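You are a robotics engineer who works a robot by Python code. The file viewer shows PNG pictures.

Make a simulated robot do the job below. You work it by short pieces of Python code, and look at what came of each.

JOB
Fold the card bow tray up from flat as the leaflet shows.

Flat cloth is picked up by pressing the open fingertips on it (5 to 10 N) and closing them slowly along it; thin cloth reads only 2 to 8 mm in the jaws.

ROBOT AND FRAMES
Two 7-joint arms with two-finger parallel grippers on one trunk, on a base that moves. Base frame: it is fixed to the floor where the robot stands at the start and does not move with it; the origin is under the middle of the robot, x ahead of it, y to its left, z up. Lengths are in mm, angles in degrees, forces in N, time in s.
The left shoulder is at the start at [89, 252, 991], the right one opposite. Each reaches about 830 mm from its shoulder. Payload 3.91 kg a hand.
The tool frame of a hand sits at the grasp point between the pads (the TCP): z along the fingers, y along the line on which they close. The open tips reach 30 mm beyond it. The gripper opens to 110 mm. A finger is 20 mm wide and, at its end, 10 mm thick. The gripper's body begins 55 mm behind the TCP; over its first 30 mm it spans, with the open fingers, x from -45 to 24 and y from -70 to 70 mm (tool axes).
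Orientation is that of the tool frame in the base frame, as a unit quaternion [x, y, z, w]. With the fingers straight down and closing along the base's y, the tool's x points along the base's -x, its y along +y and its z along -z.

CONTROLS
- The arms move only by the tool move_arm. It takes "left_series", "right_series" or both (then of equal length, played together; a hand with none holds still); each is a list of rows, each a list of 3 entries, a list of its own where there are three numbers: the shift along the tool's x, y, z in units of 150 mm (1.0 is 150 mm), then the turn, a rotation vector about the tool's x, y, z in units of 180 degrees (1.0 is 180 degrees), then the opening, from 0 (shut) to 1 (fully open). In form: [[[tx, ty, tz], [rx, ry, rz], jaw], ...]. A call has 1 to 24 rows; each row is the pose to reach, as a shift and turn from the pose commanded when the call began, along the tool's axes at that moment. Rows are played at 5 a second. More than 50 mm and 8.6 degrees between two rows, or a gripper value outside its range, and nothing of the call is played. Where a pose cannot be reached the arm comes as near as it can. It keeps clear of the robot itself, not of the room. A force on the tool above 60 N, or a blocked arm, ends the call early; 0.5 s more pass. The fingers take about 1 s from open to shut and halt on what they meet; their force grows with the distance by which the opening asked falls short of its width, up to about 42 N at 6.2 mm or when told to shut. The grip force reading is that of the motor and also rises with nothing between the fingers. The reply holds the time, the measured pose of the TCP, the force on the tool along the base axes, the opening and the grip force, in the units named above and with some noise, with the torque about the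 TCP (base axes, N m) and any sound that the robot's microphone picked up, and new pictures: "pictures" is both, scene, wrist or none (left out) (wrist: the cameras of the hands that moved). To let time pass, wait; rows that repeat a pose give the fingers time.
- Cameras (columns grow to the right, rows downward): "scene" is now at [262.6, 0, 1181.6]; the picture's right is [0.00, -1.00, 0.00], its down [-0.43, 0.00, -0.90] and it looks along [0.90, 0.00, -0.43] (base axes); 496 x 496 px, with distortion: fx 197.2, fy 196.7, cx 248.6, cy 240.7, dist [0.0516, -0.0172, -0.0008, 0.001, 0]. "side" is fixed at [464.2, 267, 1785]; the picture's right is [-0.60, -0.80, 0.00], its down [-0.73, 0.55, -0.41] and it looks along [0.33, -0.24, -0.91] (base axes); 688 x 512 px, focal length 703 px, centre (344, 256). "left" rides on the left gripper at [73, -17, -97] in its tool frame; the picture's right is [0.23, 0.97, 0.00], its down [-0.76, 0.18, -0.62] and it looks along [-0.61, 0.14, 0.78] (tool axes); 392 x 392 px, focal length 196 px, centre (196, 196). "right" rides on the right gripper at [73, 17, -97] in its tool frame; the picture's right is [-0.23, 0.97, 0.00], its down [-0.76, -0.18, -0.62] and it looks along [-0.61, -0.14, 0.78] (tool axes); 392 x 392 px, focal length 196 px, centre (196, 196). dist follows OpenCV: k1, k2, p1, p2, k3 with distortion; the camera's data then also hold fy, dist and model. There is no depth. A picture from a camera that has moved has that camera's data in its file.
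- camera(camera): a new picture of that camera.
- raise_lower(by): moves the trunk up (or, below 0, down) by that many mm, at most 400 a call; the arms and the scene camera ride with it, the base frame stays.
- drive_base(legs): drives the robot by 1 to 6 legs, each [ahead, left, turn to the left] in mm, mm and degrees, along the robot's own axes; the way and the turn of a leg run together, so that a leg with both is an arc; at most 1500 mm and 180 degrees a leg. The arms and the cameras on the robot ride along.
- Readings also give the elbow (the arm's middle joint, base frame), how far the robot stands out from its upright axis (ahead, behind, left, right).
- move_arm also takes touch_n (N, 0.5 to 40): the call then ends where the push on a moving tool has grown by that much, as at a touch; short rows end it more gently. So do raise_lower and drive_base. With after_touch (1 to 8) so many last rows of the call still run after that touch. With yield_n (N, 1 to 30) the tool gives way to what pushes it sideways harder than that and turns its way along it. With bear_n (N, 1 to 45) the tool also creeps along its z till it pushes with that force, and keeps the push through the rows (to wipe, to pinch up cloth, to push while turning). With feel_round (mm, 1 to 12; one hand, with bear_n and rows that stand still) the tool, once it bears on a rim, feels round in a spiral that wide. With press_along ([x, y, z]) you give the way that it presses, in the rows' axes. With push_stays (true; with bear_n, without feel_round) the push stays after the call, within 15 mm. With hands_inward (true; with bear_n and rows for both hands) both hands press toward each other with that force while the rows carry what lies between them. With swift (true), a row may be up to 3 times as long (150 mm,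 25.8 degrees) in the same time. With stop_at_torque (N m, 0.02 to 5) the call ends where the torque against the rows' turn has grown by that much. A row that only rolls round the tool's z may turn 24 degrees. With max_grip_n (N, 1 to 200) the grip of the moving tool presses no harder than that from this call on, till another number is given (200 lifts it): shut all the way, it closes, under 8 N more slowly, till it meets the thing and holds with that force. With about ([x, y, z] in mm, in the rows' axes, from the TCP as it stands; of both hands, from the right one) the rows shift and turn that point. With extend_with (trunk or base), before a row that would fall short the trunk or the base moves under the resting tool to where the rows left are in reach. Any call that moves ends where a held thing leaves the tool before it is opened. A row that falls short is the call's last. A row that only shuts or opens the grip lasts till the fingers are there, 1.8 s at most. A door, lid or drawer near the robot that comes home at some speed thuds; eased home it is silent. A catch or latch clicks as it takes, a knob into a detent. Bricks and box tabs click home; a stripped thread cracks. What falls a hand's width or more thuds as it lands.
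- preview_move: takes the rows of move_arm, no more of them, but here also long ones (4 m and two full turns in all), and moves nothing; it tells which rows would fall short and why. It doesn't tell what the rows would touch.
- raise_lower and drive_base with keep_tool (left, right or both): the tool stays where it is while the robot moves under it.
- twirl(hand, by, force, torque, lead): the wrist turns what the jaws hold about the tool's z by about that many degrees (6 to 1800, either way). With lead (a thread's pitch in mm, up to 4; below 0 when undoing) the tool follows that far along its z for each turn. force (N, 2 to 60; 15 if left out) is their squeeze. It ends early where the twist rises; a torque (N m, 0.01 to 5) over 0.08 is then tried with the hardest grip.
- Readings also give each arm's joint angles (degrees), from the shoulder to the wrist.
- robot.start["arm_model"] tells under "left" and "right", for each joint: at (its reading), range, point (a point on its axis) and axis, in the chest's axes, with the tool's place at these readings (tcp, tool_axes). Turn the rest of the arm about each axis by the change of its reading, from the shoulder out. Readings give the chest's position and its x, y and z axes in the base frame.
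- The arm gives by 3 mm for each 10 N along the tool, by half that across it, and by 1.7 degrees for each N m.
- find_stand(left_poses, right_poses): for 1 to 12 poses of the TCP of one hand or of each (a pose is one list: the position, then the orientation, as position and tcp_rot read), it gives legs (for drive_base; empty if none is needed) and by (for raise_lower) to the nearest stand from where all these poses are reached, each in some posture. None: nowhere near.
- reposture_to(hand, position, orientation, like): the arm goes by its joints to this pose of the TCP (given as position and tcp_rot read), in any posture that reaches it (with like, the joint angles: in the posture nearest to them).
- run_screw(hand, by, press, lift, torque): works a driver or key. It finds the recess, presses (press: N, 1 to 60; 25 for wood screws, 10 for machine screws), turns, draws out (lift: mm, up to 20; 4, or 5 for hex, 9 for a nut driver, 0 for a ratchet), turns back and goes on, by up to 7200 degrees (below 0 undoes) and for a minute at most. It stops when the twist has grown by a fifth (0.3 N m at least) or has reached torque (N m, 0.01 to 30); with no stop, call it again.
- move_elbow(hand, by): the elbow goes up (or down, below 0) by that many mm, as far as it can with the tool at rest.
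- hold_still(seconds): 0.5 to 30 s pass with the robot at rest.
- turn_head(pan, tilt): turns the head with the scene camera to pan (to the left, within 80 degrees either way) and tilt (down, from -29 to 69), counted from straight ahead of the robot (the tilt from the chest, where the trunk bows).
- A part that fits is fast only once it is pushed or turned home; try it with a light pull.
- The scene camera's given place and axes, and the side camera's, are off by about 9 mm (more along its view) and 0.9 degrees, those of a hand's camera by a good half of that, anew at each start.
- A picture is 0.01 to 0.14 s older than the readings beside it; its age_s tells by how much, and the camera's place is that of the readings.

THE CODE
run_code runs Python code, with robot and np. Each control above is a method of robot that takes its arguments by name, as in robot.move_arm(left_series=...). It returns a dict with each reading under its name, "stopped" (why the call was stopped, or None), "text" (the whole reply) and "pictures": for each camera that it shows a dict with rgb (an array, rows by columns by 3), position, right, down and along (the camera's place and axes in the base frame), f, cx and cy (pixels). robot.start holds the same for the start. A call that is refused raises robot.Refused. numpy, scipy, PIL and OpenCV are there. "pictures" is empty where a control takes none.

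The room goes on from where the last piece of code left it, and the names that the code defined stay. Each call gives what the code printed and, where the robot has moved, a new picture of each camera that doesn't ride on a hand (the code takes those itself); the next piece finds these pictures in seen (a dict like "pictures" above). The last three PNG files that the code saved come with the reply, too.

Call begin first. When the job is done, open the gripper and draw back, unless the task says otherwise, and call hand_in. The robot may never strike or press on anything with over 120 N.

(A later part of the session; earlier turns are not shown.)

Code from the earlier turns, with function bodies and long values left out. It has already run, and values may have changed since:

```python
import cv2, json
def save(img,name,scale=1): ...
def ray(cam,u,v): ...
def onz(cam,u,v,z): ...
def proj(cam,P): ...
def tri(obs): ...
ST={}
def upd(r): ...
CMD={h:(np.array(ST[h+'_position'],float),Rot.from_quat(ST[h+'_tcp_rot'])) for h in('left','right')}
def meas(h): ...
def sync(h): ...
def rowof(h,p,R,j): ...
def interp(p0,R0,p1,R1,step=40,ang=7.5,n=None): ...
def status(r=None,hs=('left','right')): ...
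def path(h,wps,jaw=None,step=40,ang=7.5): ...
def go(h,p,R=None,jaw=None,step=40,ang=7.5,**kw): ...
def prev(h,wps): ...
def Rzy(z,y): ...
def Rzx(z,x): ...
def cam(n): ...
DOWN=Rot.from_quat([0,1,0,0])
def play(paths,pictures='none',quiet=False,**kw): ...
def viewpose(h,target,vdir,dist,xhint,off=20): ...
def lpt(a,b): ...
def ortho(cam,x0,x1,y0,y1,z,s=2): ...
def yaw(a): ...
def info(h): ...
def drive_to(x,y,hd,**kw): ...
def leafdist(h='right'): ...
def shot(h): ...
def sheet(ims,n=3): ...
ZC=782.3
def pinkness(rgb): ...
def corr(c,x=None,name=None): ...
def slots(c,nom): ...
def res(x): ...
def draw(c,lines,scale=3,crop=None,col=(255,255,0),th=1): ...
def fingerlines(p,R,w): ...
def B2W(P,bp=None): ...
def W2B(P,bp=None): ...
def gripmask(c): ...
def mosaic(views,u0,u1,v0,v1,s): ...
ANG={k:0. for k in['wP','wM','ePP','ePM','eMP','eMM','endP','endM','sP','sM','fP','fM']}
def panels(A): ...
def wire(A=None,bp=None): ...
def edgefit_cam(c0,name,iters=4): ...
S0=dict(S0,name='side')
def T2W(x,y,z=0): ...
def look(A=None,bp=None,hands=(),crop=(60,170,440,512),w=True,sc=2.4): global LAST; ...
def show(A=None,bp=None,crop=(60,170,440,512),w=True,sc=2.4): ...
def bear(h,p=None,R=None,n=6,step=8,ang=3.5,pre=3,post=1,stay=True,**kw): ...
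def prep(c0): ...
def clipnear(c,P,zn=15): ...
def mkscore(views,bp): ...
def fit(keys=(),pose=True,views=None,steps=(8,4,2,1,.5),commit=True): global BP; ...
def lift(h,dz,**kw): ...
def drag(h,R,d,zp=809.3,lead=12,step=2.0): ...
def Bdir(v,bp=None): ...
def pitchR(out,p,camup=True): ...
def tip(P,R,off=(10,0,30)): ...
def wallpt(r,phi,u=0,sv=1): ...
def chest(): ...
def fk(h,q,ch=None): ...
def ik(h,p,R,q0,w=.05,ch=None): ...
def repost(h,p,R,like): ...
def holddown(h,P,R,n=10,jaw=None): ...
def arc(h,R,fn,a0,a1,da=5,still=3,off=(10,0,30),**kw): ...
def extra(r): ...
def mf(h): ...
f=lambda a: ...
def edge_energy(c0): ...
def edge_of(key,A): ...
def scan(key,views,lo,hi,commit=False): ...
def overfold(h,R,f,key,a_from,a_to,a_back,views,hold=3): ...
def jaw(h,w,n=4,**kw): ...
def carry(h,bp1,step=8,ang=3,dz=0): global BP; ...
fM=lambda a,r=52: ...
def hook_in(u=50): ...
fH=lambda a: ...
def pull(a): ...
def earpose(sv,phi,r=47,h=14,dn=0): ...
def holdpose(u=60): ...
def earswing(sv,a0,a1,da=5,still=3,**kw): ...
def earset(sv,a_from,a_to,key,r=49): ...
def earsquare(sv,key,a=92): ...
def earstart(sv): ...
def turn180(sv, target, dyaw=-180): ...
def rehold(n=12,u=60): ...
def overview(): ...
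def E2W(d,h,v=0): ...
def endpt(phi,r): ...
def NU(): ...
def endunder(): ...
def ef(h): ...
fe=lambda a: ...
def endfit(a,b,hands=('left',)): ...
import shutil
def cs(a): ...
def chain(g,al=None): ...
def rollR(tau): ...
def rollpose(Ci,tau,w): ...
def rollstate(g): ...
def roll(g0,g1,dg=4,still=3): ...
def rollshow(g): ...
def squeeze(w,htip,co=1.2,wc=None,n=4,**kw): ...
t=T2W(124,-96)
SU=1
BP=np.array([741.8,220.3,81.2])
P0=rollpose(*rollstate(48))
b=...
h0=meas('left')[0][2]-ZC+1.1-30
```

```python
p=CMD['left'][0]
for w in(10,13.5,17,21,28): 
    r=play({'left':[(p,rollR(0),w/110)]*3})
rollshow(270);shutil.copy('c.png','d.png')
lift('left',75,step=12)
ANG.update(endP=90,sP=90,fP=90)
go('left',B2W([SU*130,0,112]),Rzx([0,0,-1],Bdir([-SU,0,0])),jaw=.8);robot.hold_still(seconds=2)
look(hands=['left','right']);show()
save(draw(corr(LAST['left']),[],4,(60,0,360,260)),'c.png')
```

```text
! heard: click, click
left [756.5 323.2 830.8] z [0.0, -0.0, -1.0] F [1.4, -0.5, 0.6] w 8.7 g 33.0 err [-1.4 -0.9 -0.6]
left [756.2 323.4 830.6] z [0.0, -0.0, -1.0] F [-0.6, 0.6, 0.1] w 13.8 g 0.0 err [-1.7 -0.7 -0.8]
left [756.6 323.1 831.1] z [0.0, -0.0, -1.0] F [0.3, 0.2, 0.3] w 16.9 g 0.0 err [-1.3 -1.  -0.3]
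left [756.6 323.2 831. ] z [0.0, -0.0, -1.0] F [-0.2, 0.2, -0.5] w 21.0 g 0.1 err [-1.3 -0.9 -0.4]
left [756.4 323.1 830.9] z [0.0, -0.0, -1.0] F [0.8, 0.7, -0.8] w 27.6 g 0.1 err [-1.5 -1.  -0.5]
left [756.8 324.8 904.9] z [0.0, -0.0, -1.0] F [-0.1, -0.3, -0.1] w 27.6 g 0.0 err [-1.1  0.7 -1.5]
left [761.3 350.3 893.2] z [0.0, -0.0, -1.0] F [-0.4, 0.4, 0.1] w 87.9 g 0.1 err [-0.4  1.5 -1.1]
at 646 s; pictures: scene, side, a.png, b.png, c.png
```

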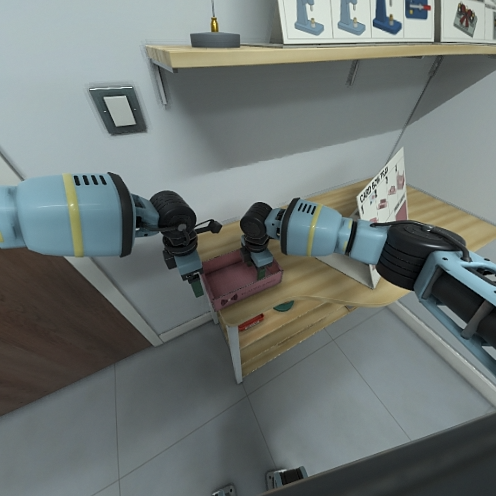

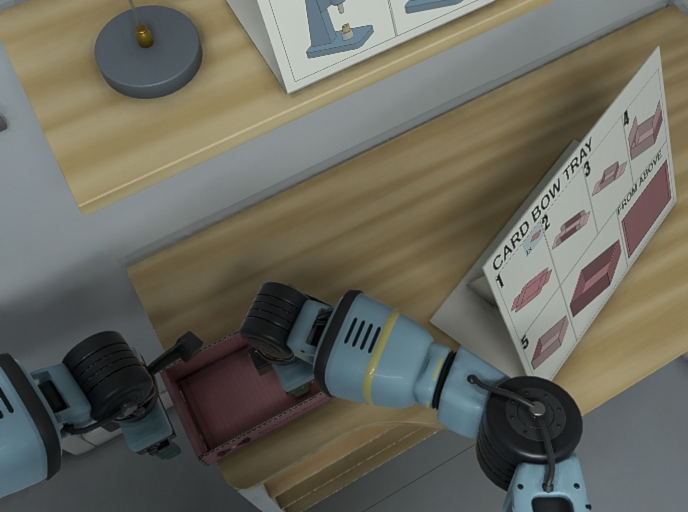

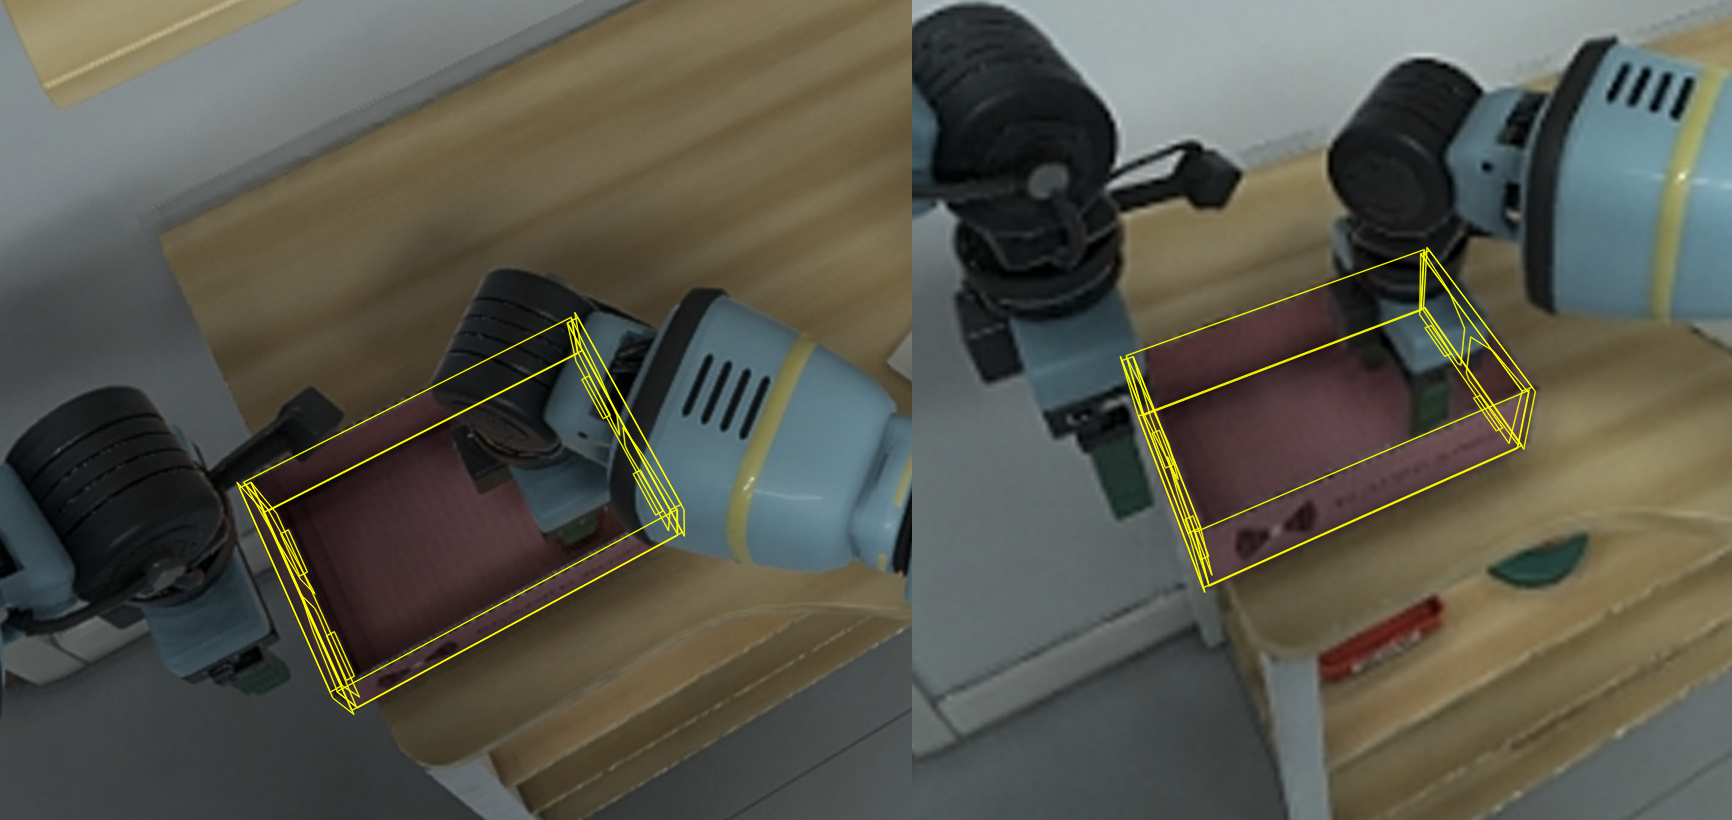

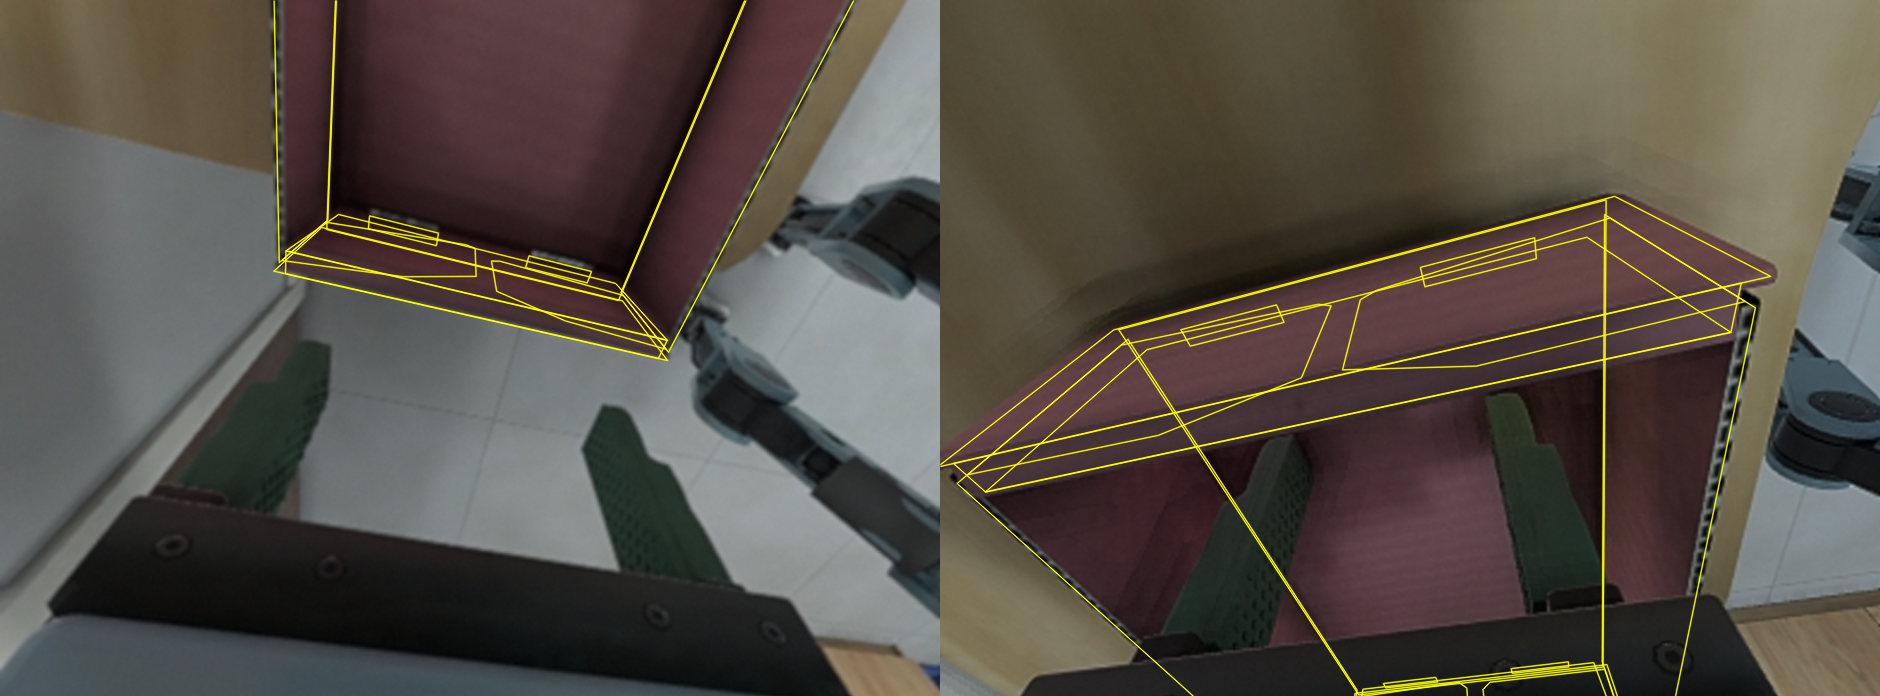

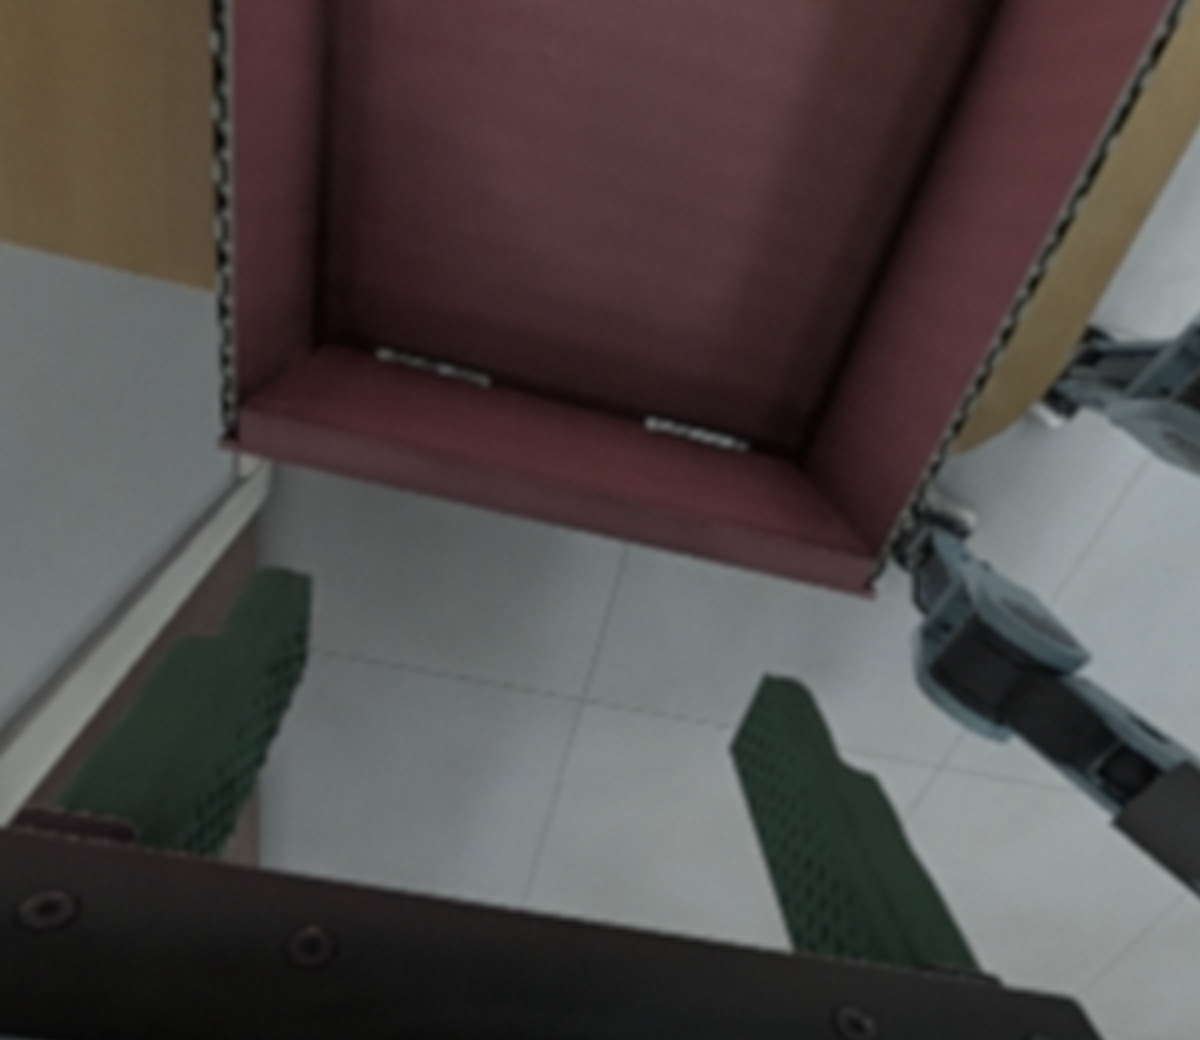

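```python
go('left',[790,530,950],quiet=True)
lift('right',25,step=8,quiet=True);lift('right',85,quiet=True)
robot.hold_still(seconds=.6);upd(robot.hold_still(seconds=.5));sync('right')
def footshot(su,name,u=45,h=45):
    R=Rzx([0,0,-1],Bdir([-su,0,0]))
    go('right',B2W([su*u,0,120]),R,jaw=.2,quiet=True)
    go('right',B2W([su*u,0,h]),R,step=15)
    robot.hold_still(seconds=.6)
    c=dict(cam('right'),name='right');cc=corr(c)
    acc=np.mean([c['rgb']]+[cam('right')['rgb'] for i in range(2)],0)
    cc['rgb']=np.clip(acc*1.6,0,255)
    lift('right',120-h,quiet=True)
    return cc
cP=footshot(1,'P',u=35)
uv=proj(cP,B2W([100,0,0]))[0];print(uv)
save(np.vstack([draw(cP,L,6,(uv[0]-110,uv[1]-55,uv[0]+110,uv[1]+45)) for L in([],wire()[-4:])]),'p.png')
```

```text
right [743.3 254.  826.8] z [0.0, 0.0, -1.0] F [0.3, 0.0, -0.9] w 21.7 g 0.0 err [-3.9 -0.9 -0.5]
[201.8 225.8]
at 655 s; pictures: scene, side, p.png
```

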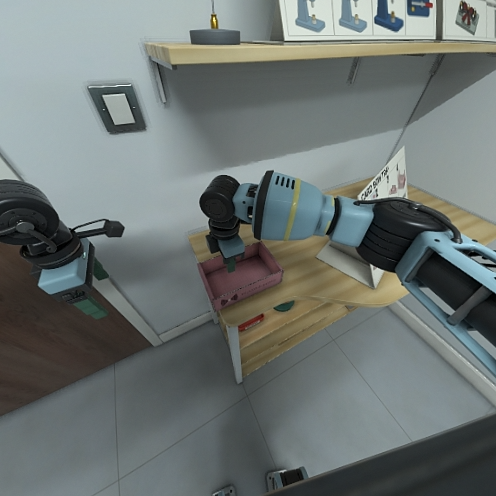

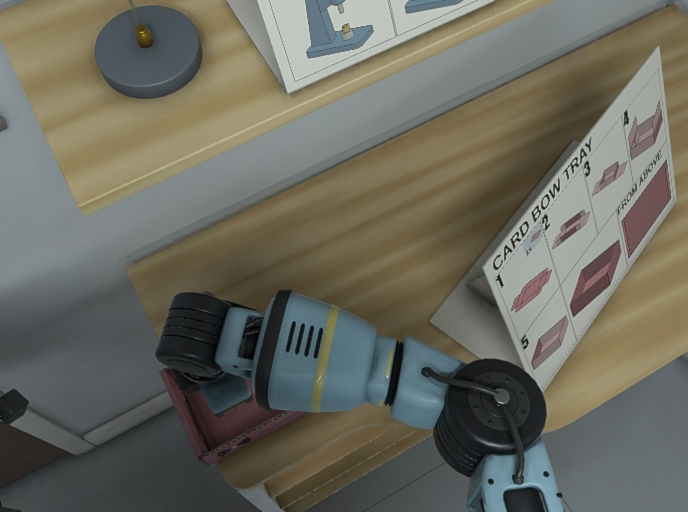

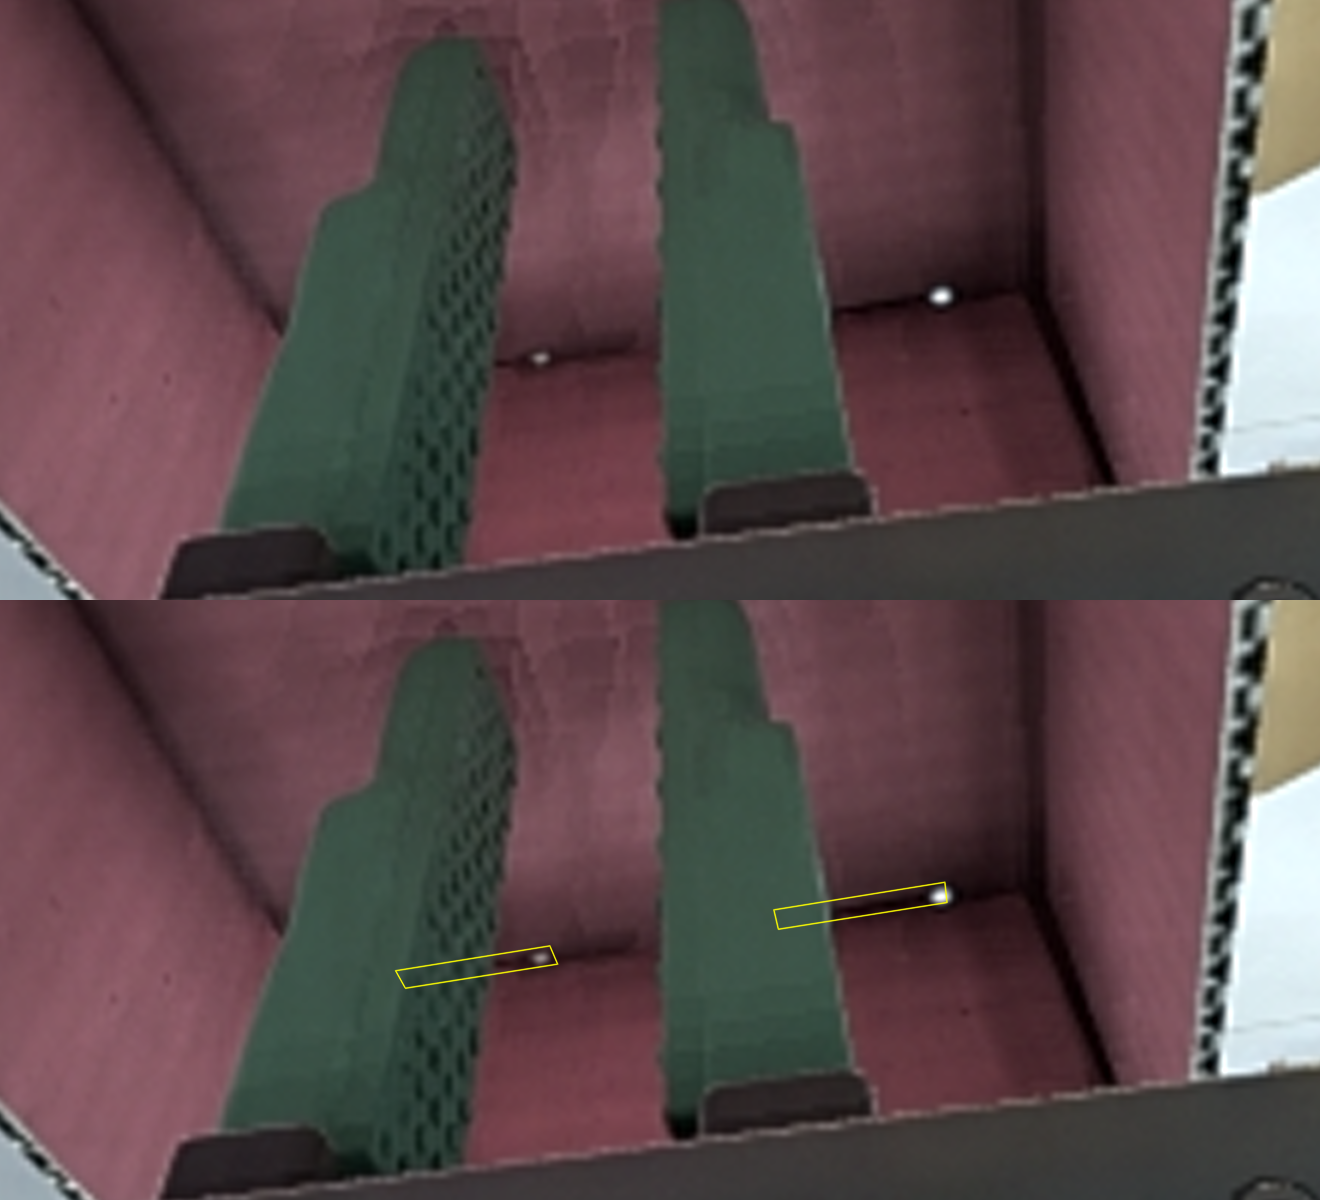

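```python
upd(robot.hold_still(seconds=.6));sync('right')
Rp=yaw(BP[2])*DOWN
go('right',B2W([0,66,118]),Rp,jaw=.27)
look(hands=['right']);fit()
go('right',B2W([0,66,55]),Rp,step=12)
jaw('right',8,quiet=True);jaw('right',2.8)
carry('right',[828,160,84],step=6);print(leafdist());info('right')
jaw('right',30,quiet=True)
lift('right',65,step=12,quiet=True)
look(hands=['right']);fit()
def footshot(su,u=30,h=50):
    R=Rzx([0,0,-1],Bdir([-su,0,0]))
    go('right',B2W([su*u,0,120]),R,jaw=.7,quiet=True)
    go('right',B2W([su*u,0,h]),R,step=15);print(leafdist())
    robot.hold_still(seconds=.6)
    c=dict(cam('right'),name='right');cc=corr(c)
    cc['rgb']=np.clip(np.mean([c['rgb']]+[cam('right')['rgb'] for i in range(2)],0)*1.6,0,255)
    lift('right',120-h,quiet=True)
    uv=proj(cc,B2W([su*100,0,0]))[0]
    return draw(cc,[],6,(uv[0]-110,uv[1]-55,uv[0]+110,uv[1]+45))
show()
```

```text
right [677.5 230.7 900.5] z [-0.0, -0.01, -1.0] F [-0.4, 0.5, -0.4] w 30.0 g 0.0 err [0.9 0.3 0.2]
fit [740.3 219.3  81.5] {'wP': 90, 'wM': 90, 'ePP': 92, 'ePM': 95, 'eMP': 92, 'eMM': 92, 'endP': 90, 'endM': 90, 'sP': 90, 'sM': 90, 'fP': 90, 'fM': 90} 26852
right [679.1 229.5 837.1] z [-0.01, -0.01, -1.0] F [0.1, 0.0, -0.5] w 30.0 g 0.0 err [ 4.1  0.4 -0.2]
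right [679.  229.5 837. ] z [-0.0, -0.0, -1.0] F [0.9, 0.3, 0.2] w 3.5 g 0.1 err [ 4.   0.4 -0.3]
right [764.4 168.  835.3] z [-0.0, -0.01, -1.0] F [-0.7, 0.2, -0.8] w 3.0 g 2.2 err [ 2.   1.1 -2. ]
153
right q [100.2, 15.6, -84.1, 64.8, 75.3, -85.4, -57.1] elbow [479.1, 56.6, 1058.4]
fit [830.5 169.   83.8] {'wP': 90, 'wM': 90, 'ePP': 92, 'ePM': 95, 'eMP': 92, 'eMM': 92, 'endP': 90, 'endM': 90, 'sP': 90, 'sM': 90, 'fP': 90, 'fM': 90} 25570
at 667 s; pictures: scene, side, a.png, b.png
```

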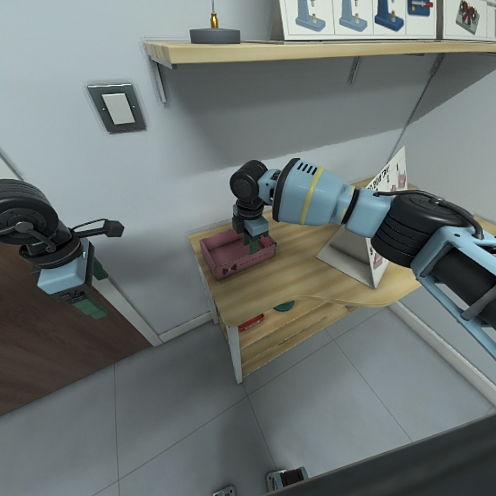

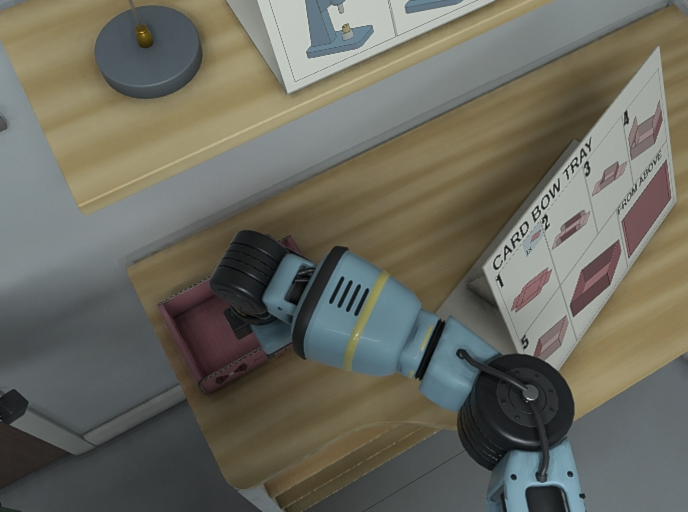

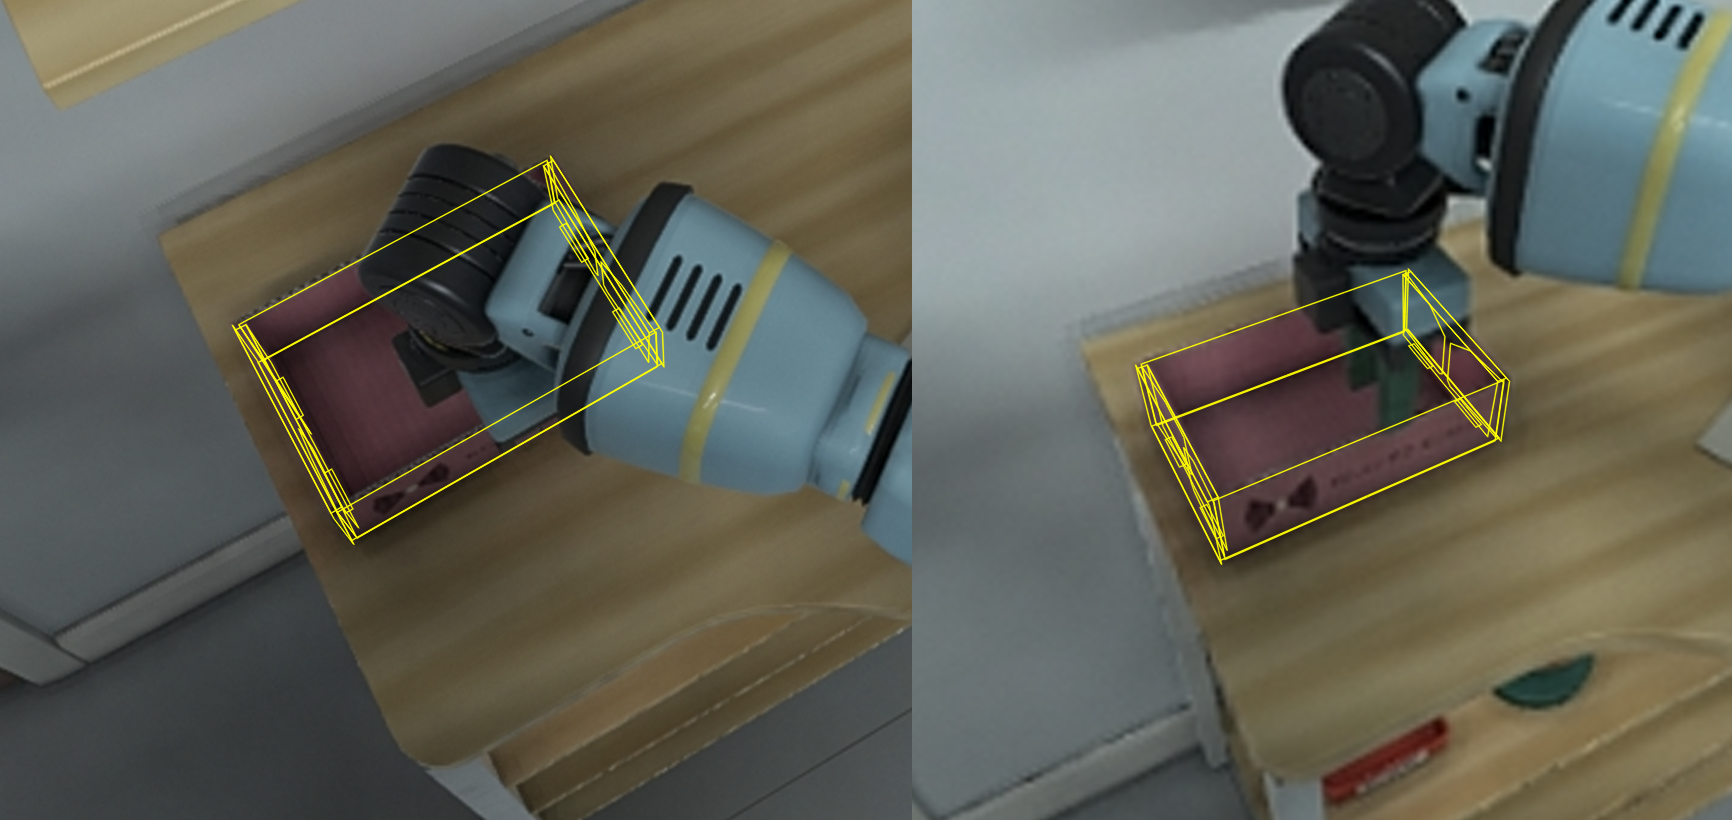

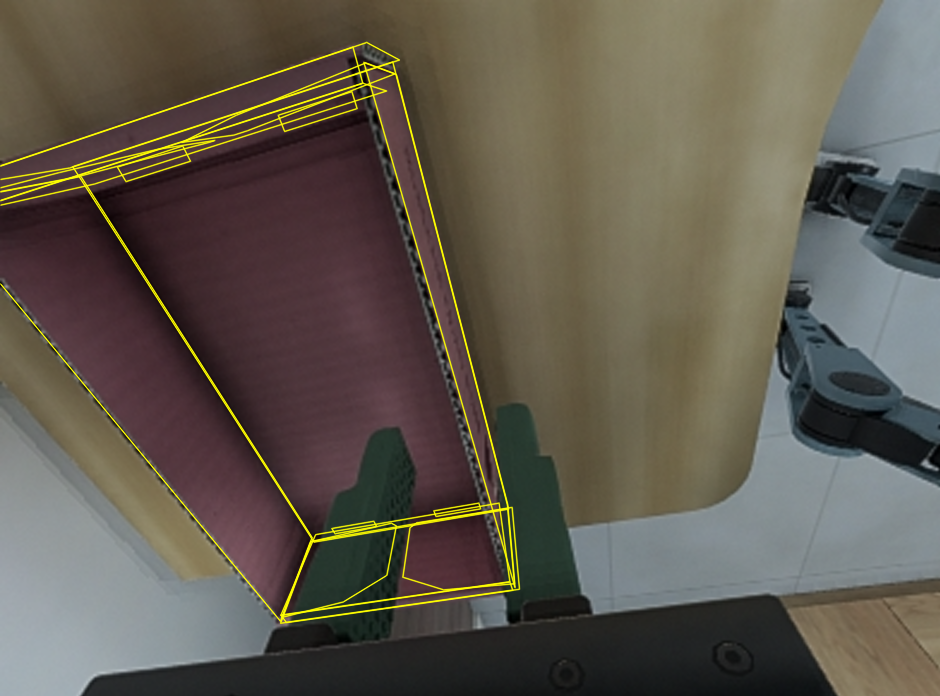

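```python
ims=[]
def view(su):
    R=Rzx([0,0,-1],Bdir([-su,0,0]))
    go('right',B2W([su*45,20,118]),R,jaw=1.0);print(leafdist())
    robot.hold_still(seconds=.6)
    c=dict(cam('right'),name='right');LAST['right']=c
    c=corr(c);c['rgb']=np.clip(np.mean([c['rgb']]+[cam('right')['rgb'] for i in range(2)],0)*1.4,0,255)
    ims.append(draw(c,[],3,(40,0,360,270)))
view(1)
go('right',B2W([0,40,120]),yaw(-90)*CMD['right'][1],quiet=True)
view(-1)
save(np.hstack(ims),'p.png')
go('right',[680,190,950],yaw(90)*CMD['right'][1],quiet=True);print(leafdist())
go('right',[520,150,980],jaw=1.0);print(leafdist())
go('left',[720,600,980],jaw=1.0)
r=upd(robot.hold_still(seconds=10));print(extra(r))
look(w=False);fit(['wP','wM','endP','endM'],commit=False)
for k in('wP','wM'): scan(k,['side'],80,100)
s=cam('side')['rgb']
save(np.hstack([cv2.resize(np.clip(s[210:420,130:370]*1.3,0,255).astype(np.uint8),None,fx=4,fy=4,interpolation=cv2.INTER_CUBIC),cv2.resize(np.vstack([S0['rgb'],s]),(564,840))]),'q.png')
```

```text
right [819.1 215.6 900.2] z [-0.0, -0.01, -1.0] F [-0.8, 0.2, -0.1] w 110.0 g 0.1 err [ 3.6 -0.3 -0.1]
207
right [809.4 126.1 899.8] z [-0.0, -0.0, -1.0] F [0.0, -0.1, 0.4] w 110.0 g 0.0 err [ 3.7 -0.3 -0.5]
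161
166
right [521.9 149.5 977.8] z [-0.0, -0.0, -1.0] F [0.3, 0.1, -0.9] w 110.0 g 0.1 err [ 1.9 -0.5 -2.2]
220
left [719.6 600.7 978. ] z [0.0, -0.0, -1.0] F [0.5, 0.1, -0.5] w 110.1 g 0.2 err [-0.4  0.7 -2. ]
[]
fit [829.5 169.   83.2] {'wP': 126, 'wM': 90, 'ePP': 92, 'ePM': 95, 'eMP': 92, 'eMM': 92, 'endP': 89, 'endM': 90, 'sP': 90, 'sM': 90, 'fP': 90, 'fM': 90} 21882
wP {'side': (91.2, 9.3)}
wM {'side': (88.5, 10.8)}
at 691 s; pictures: scene, side, p.png, a.png, q.png
```

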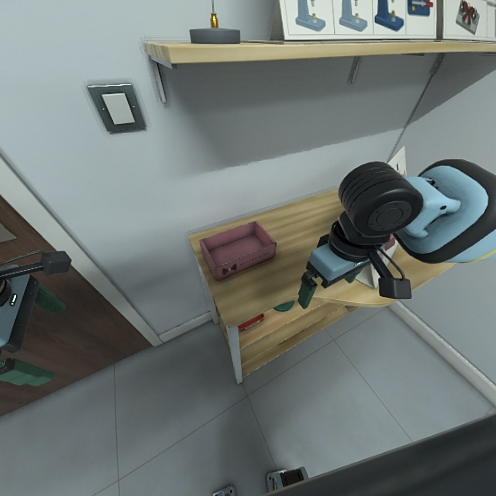

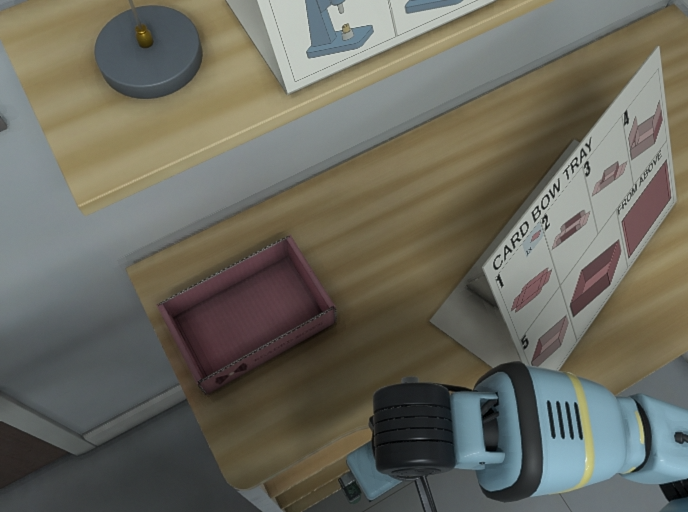

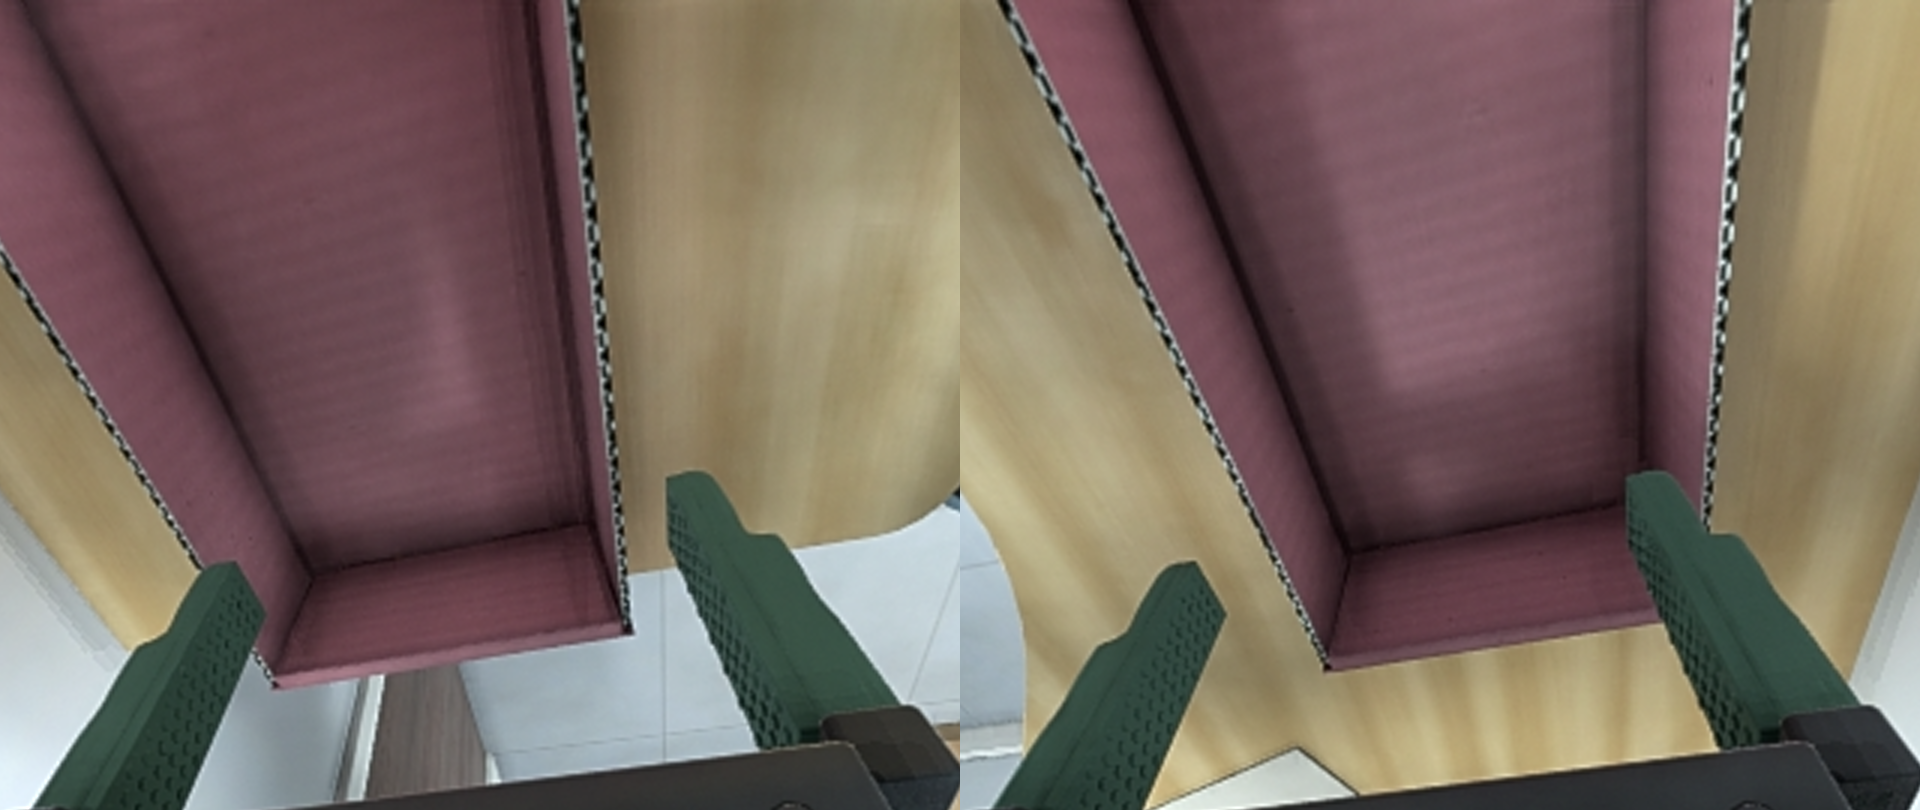

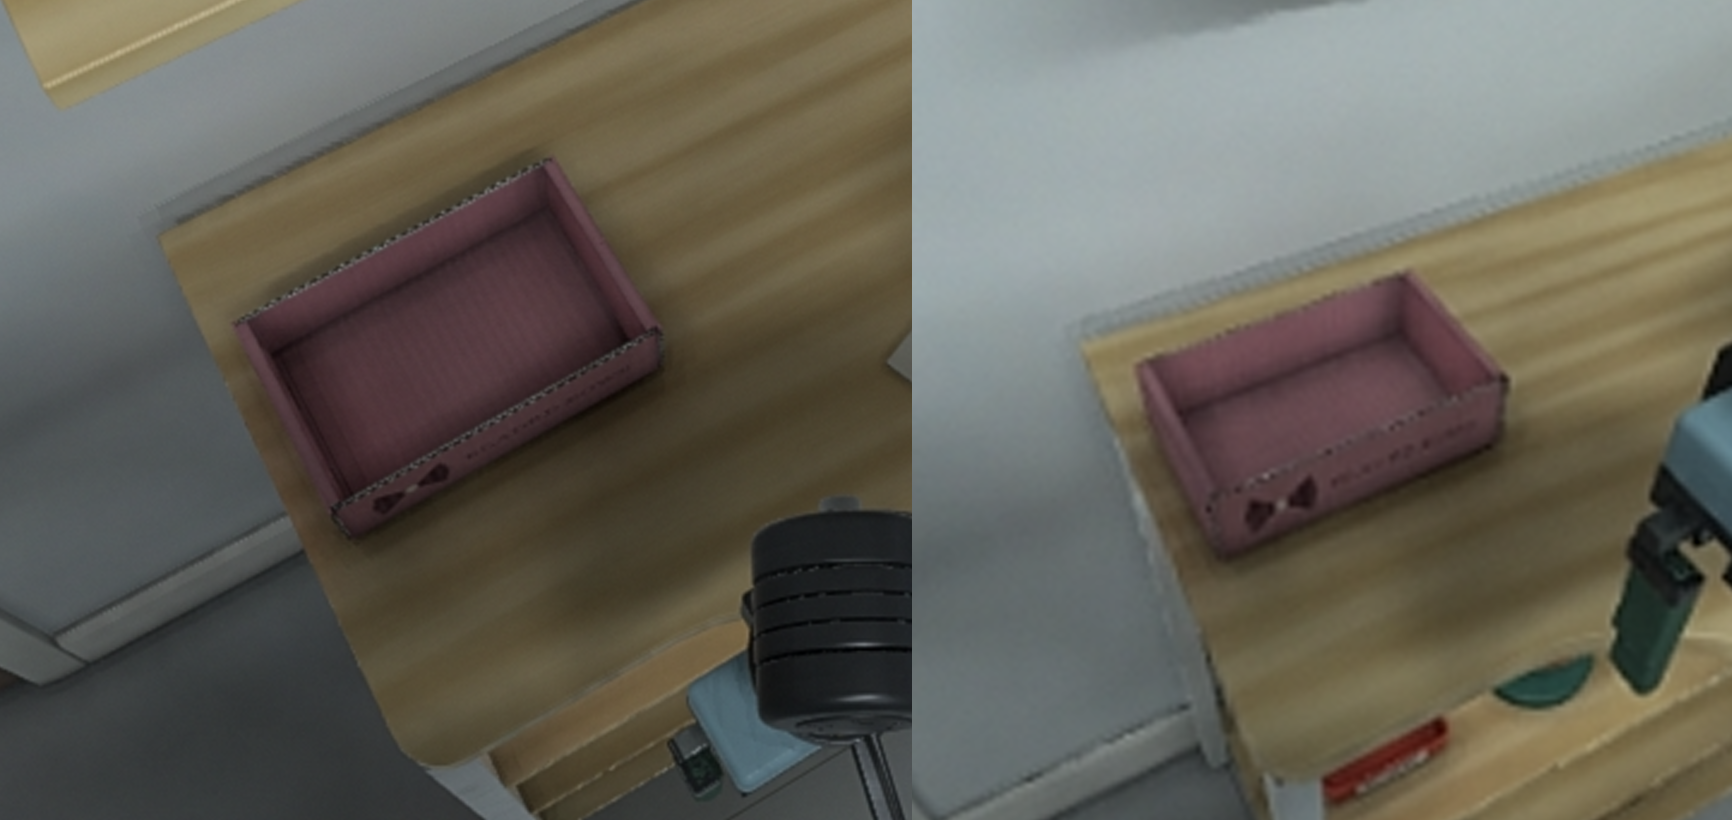

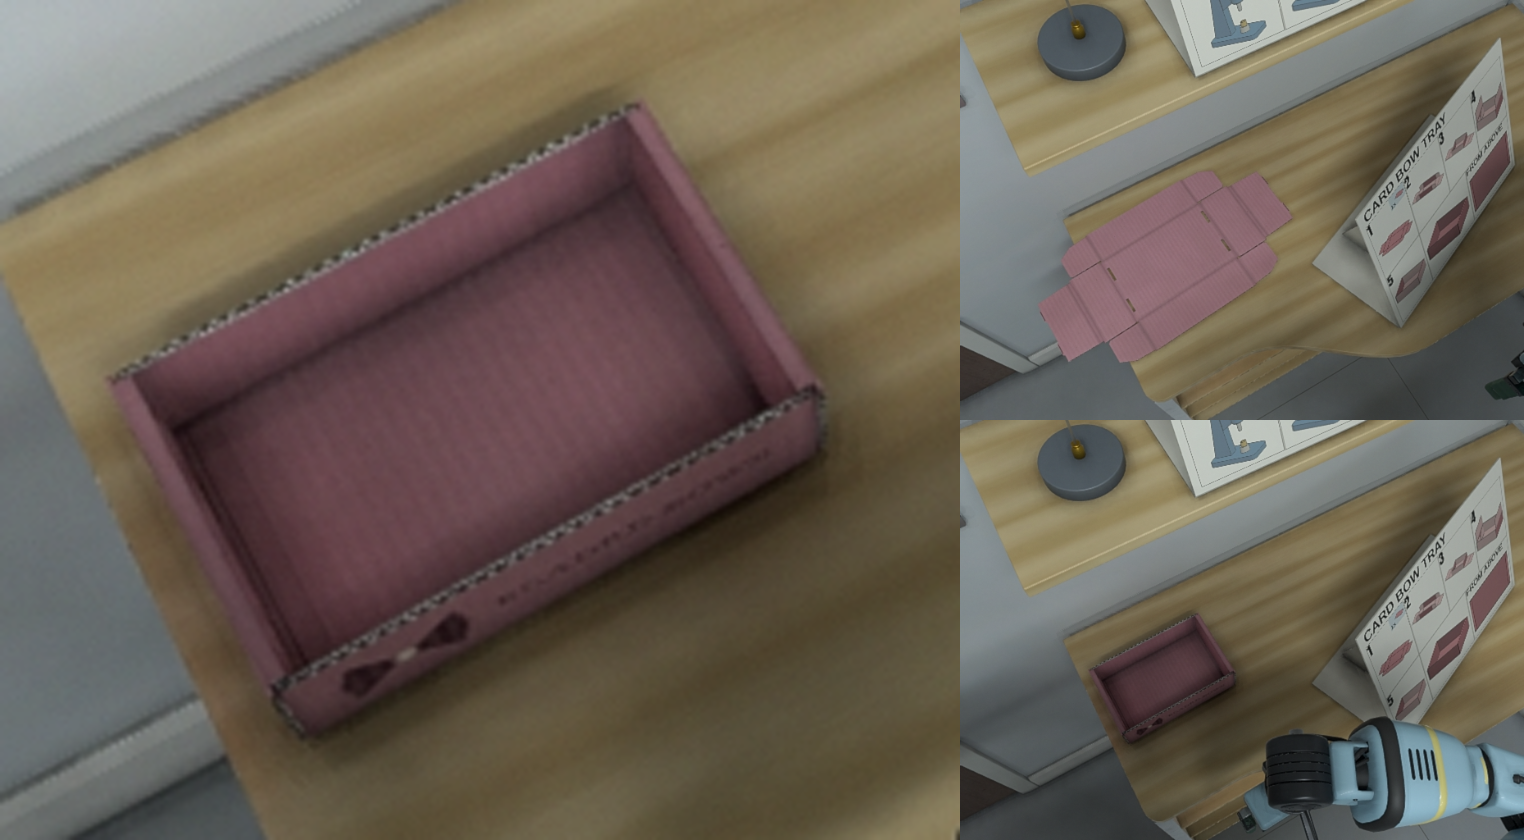

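Request:
hand_in()

```text
Handed in.
```

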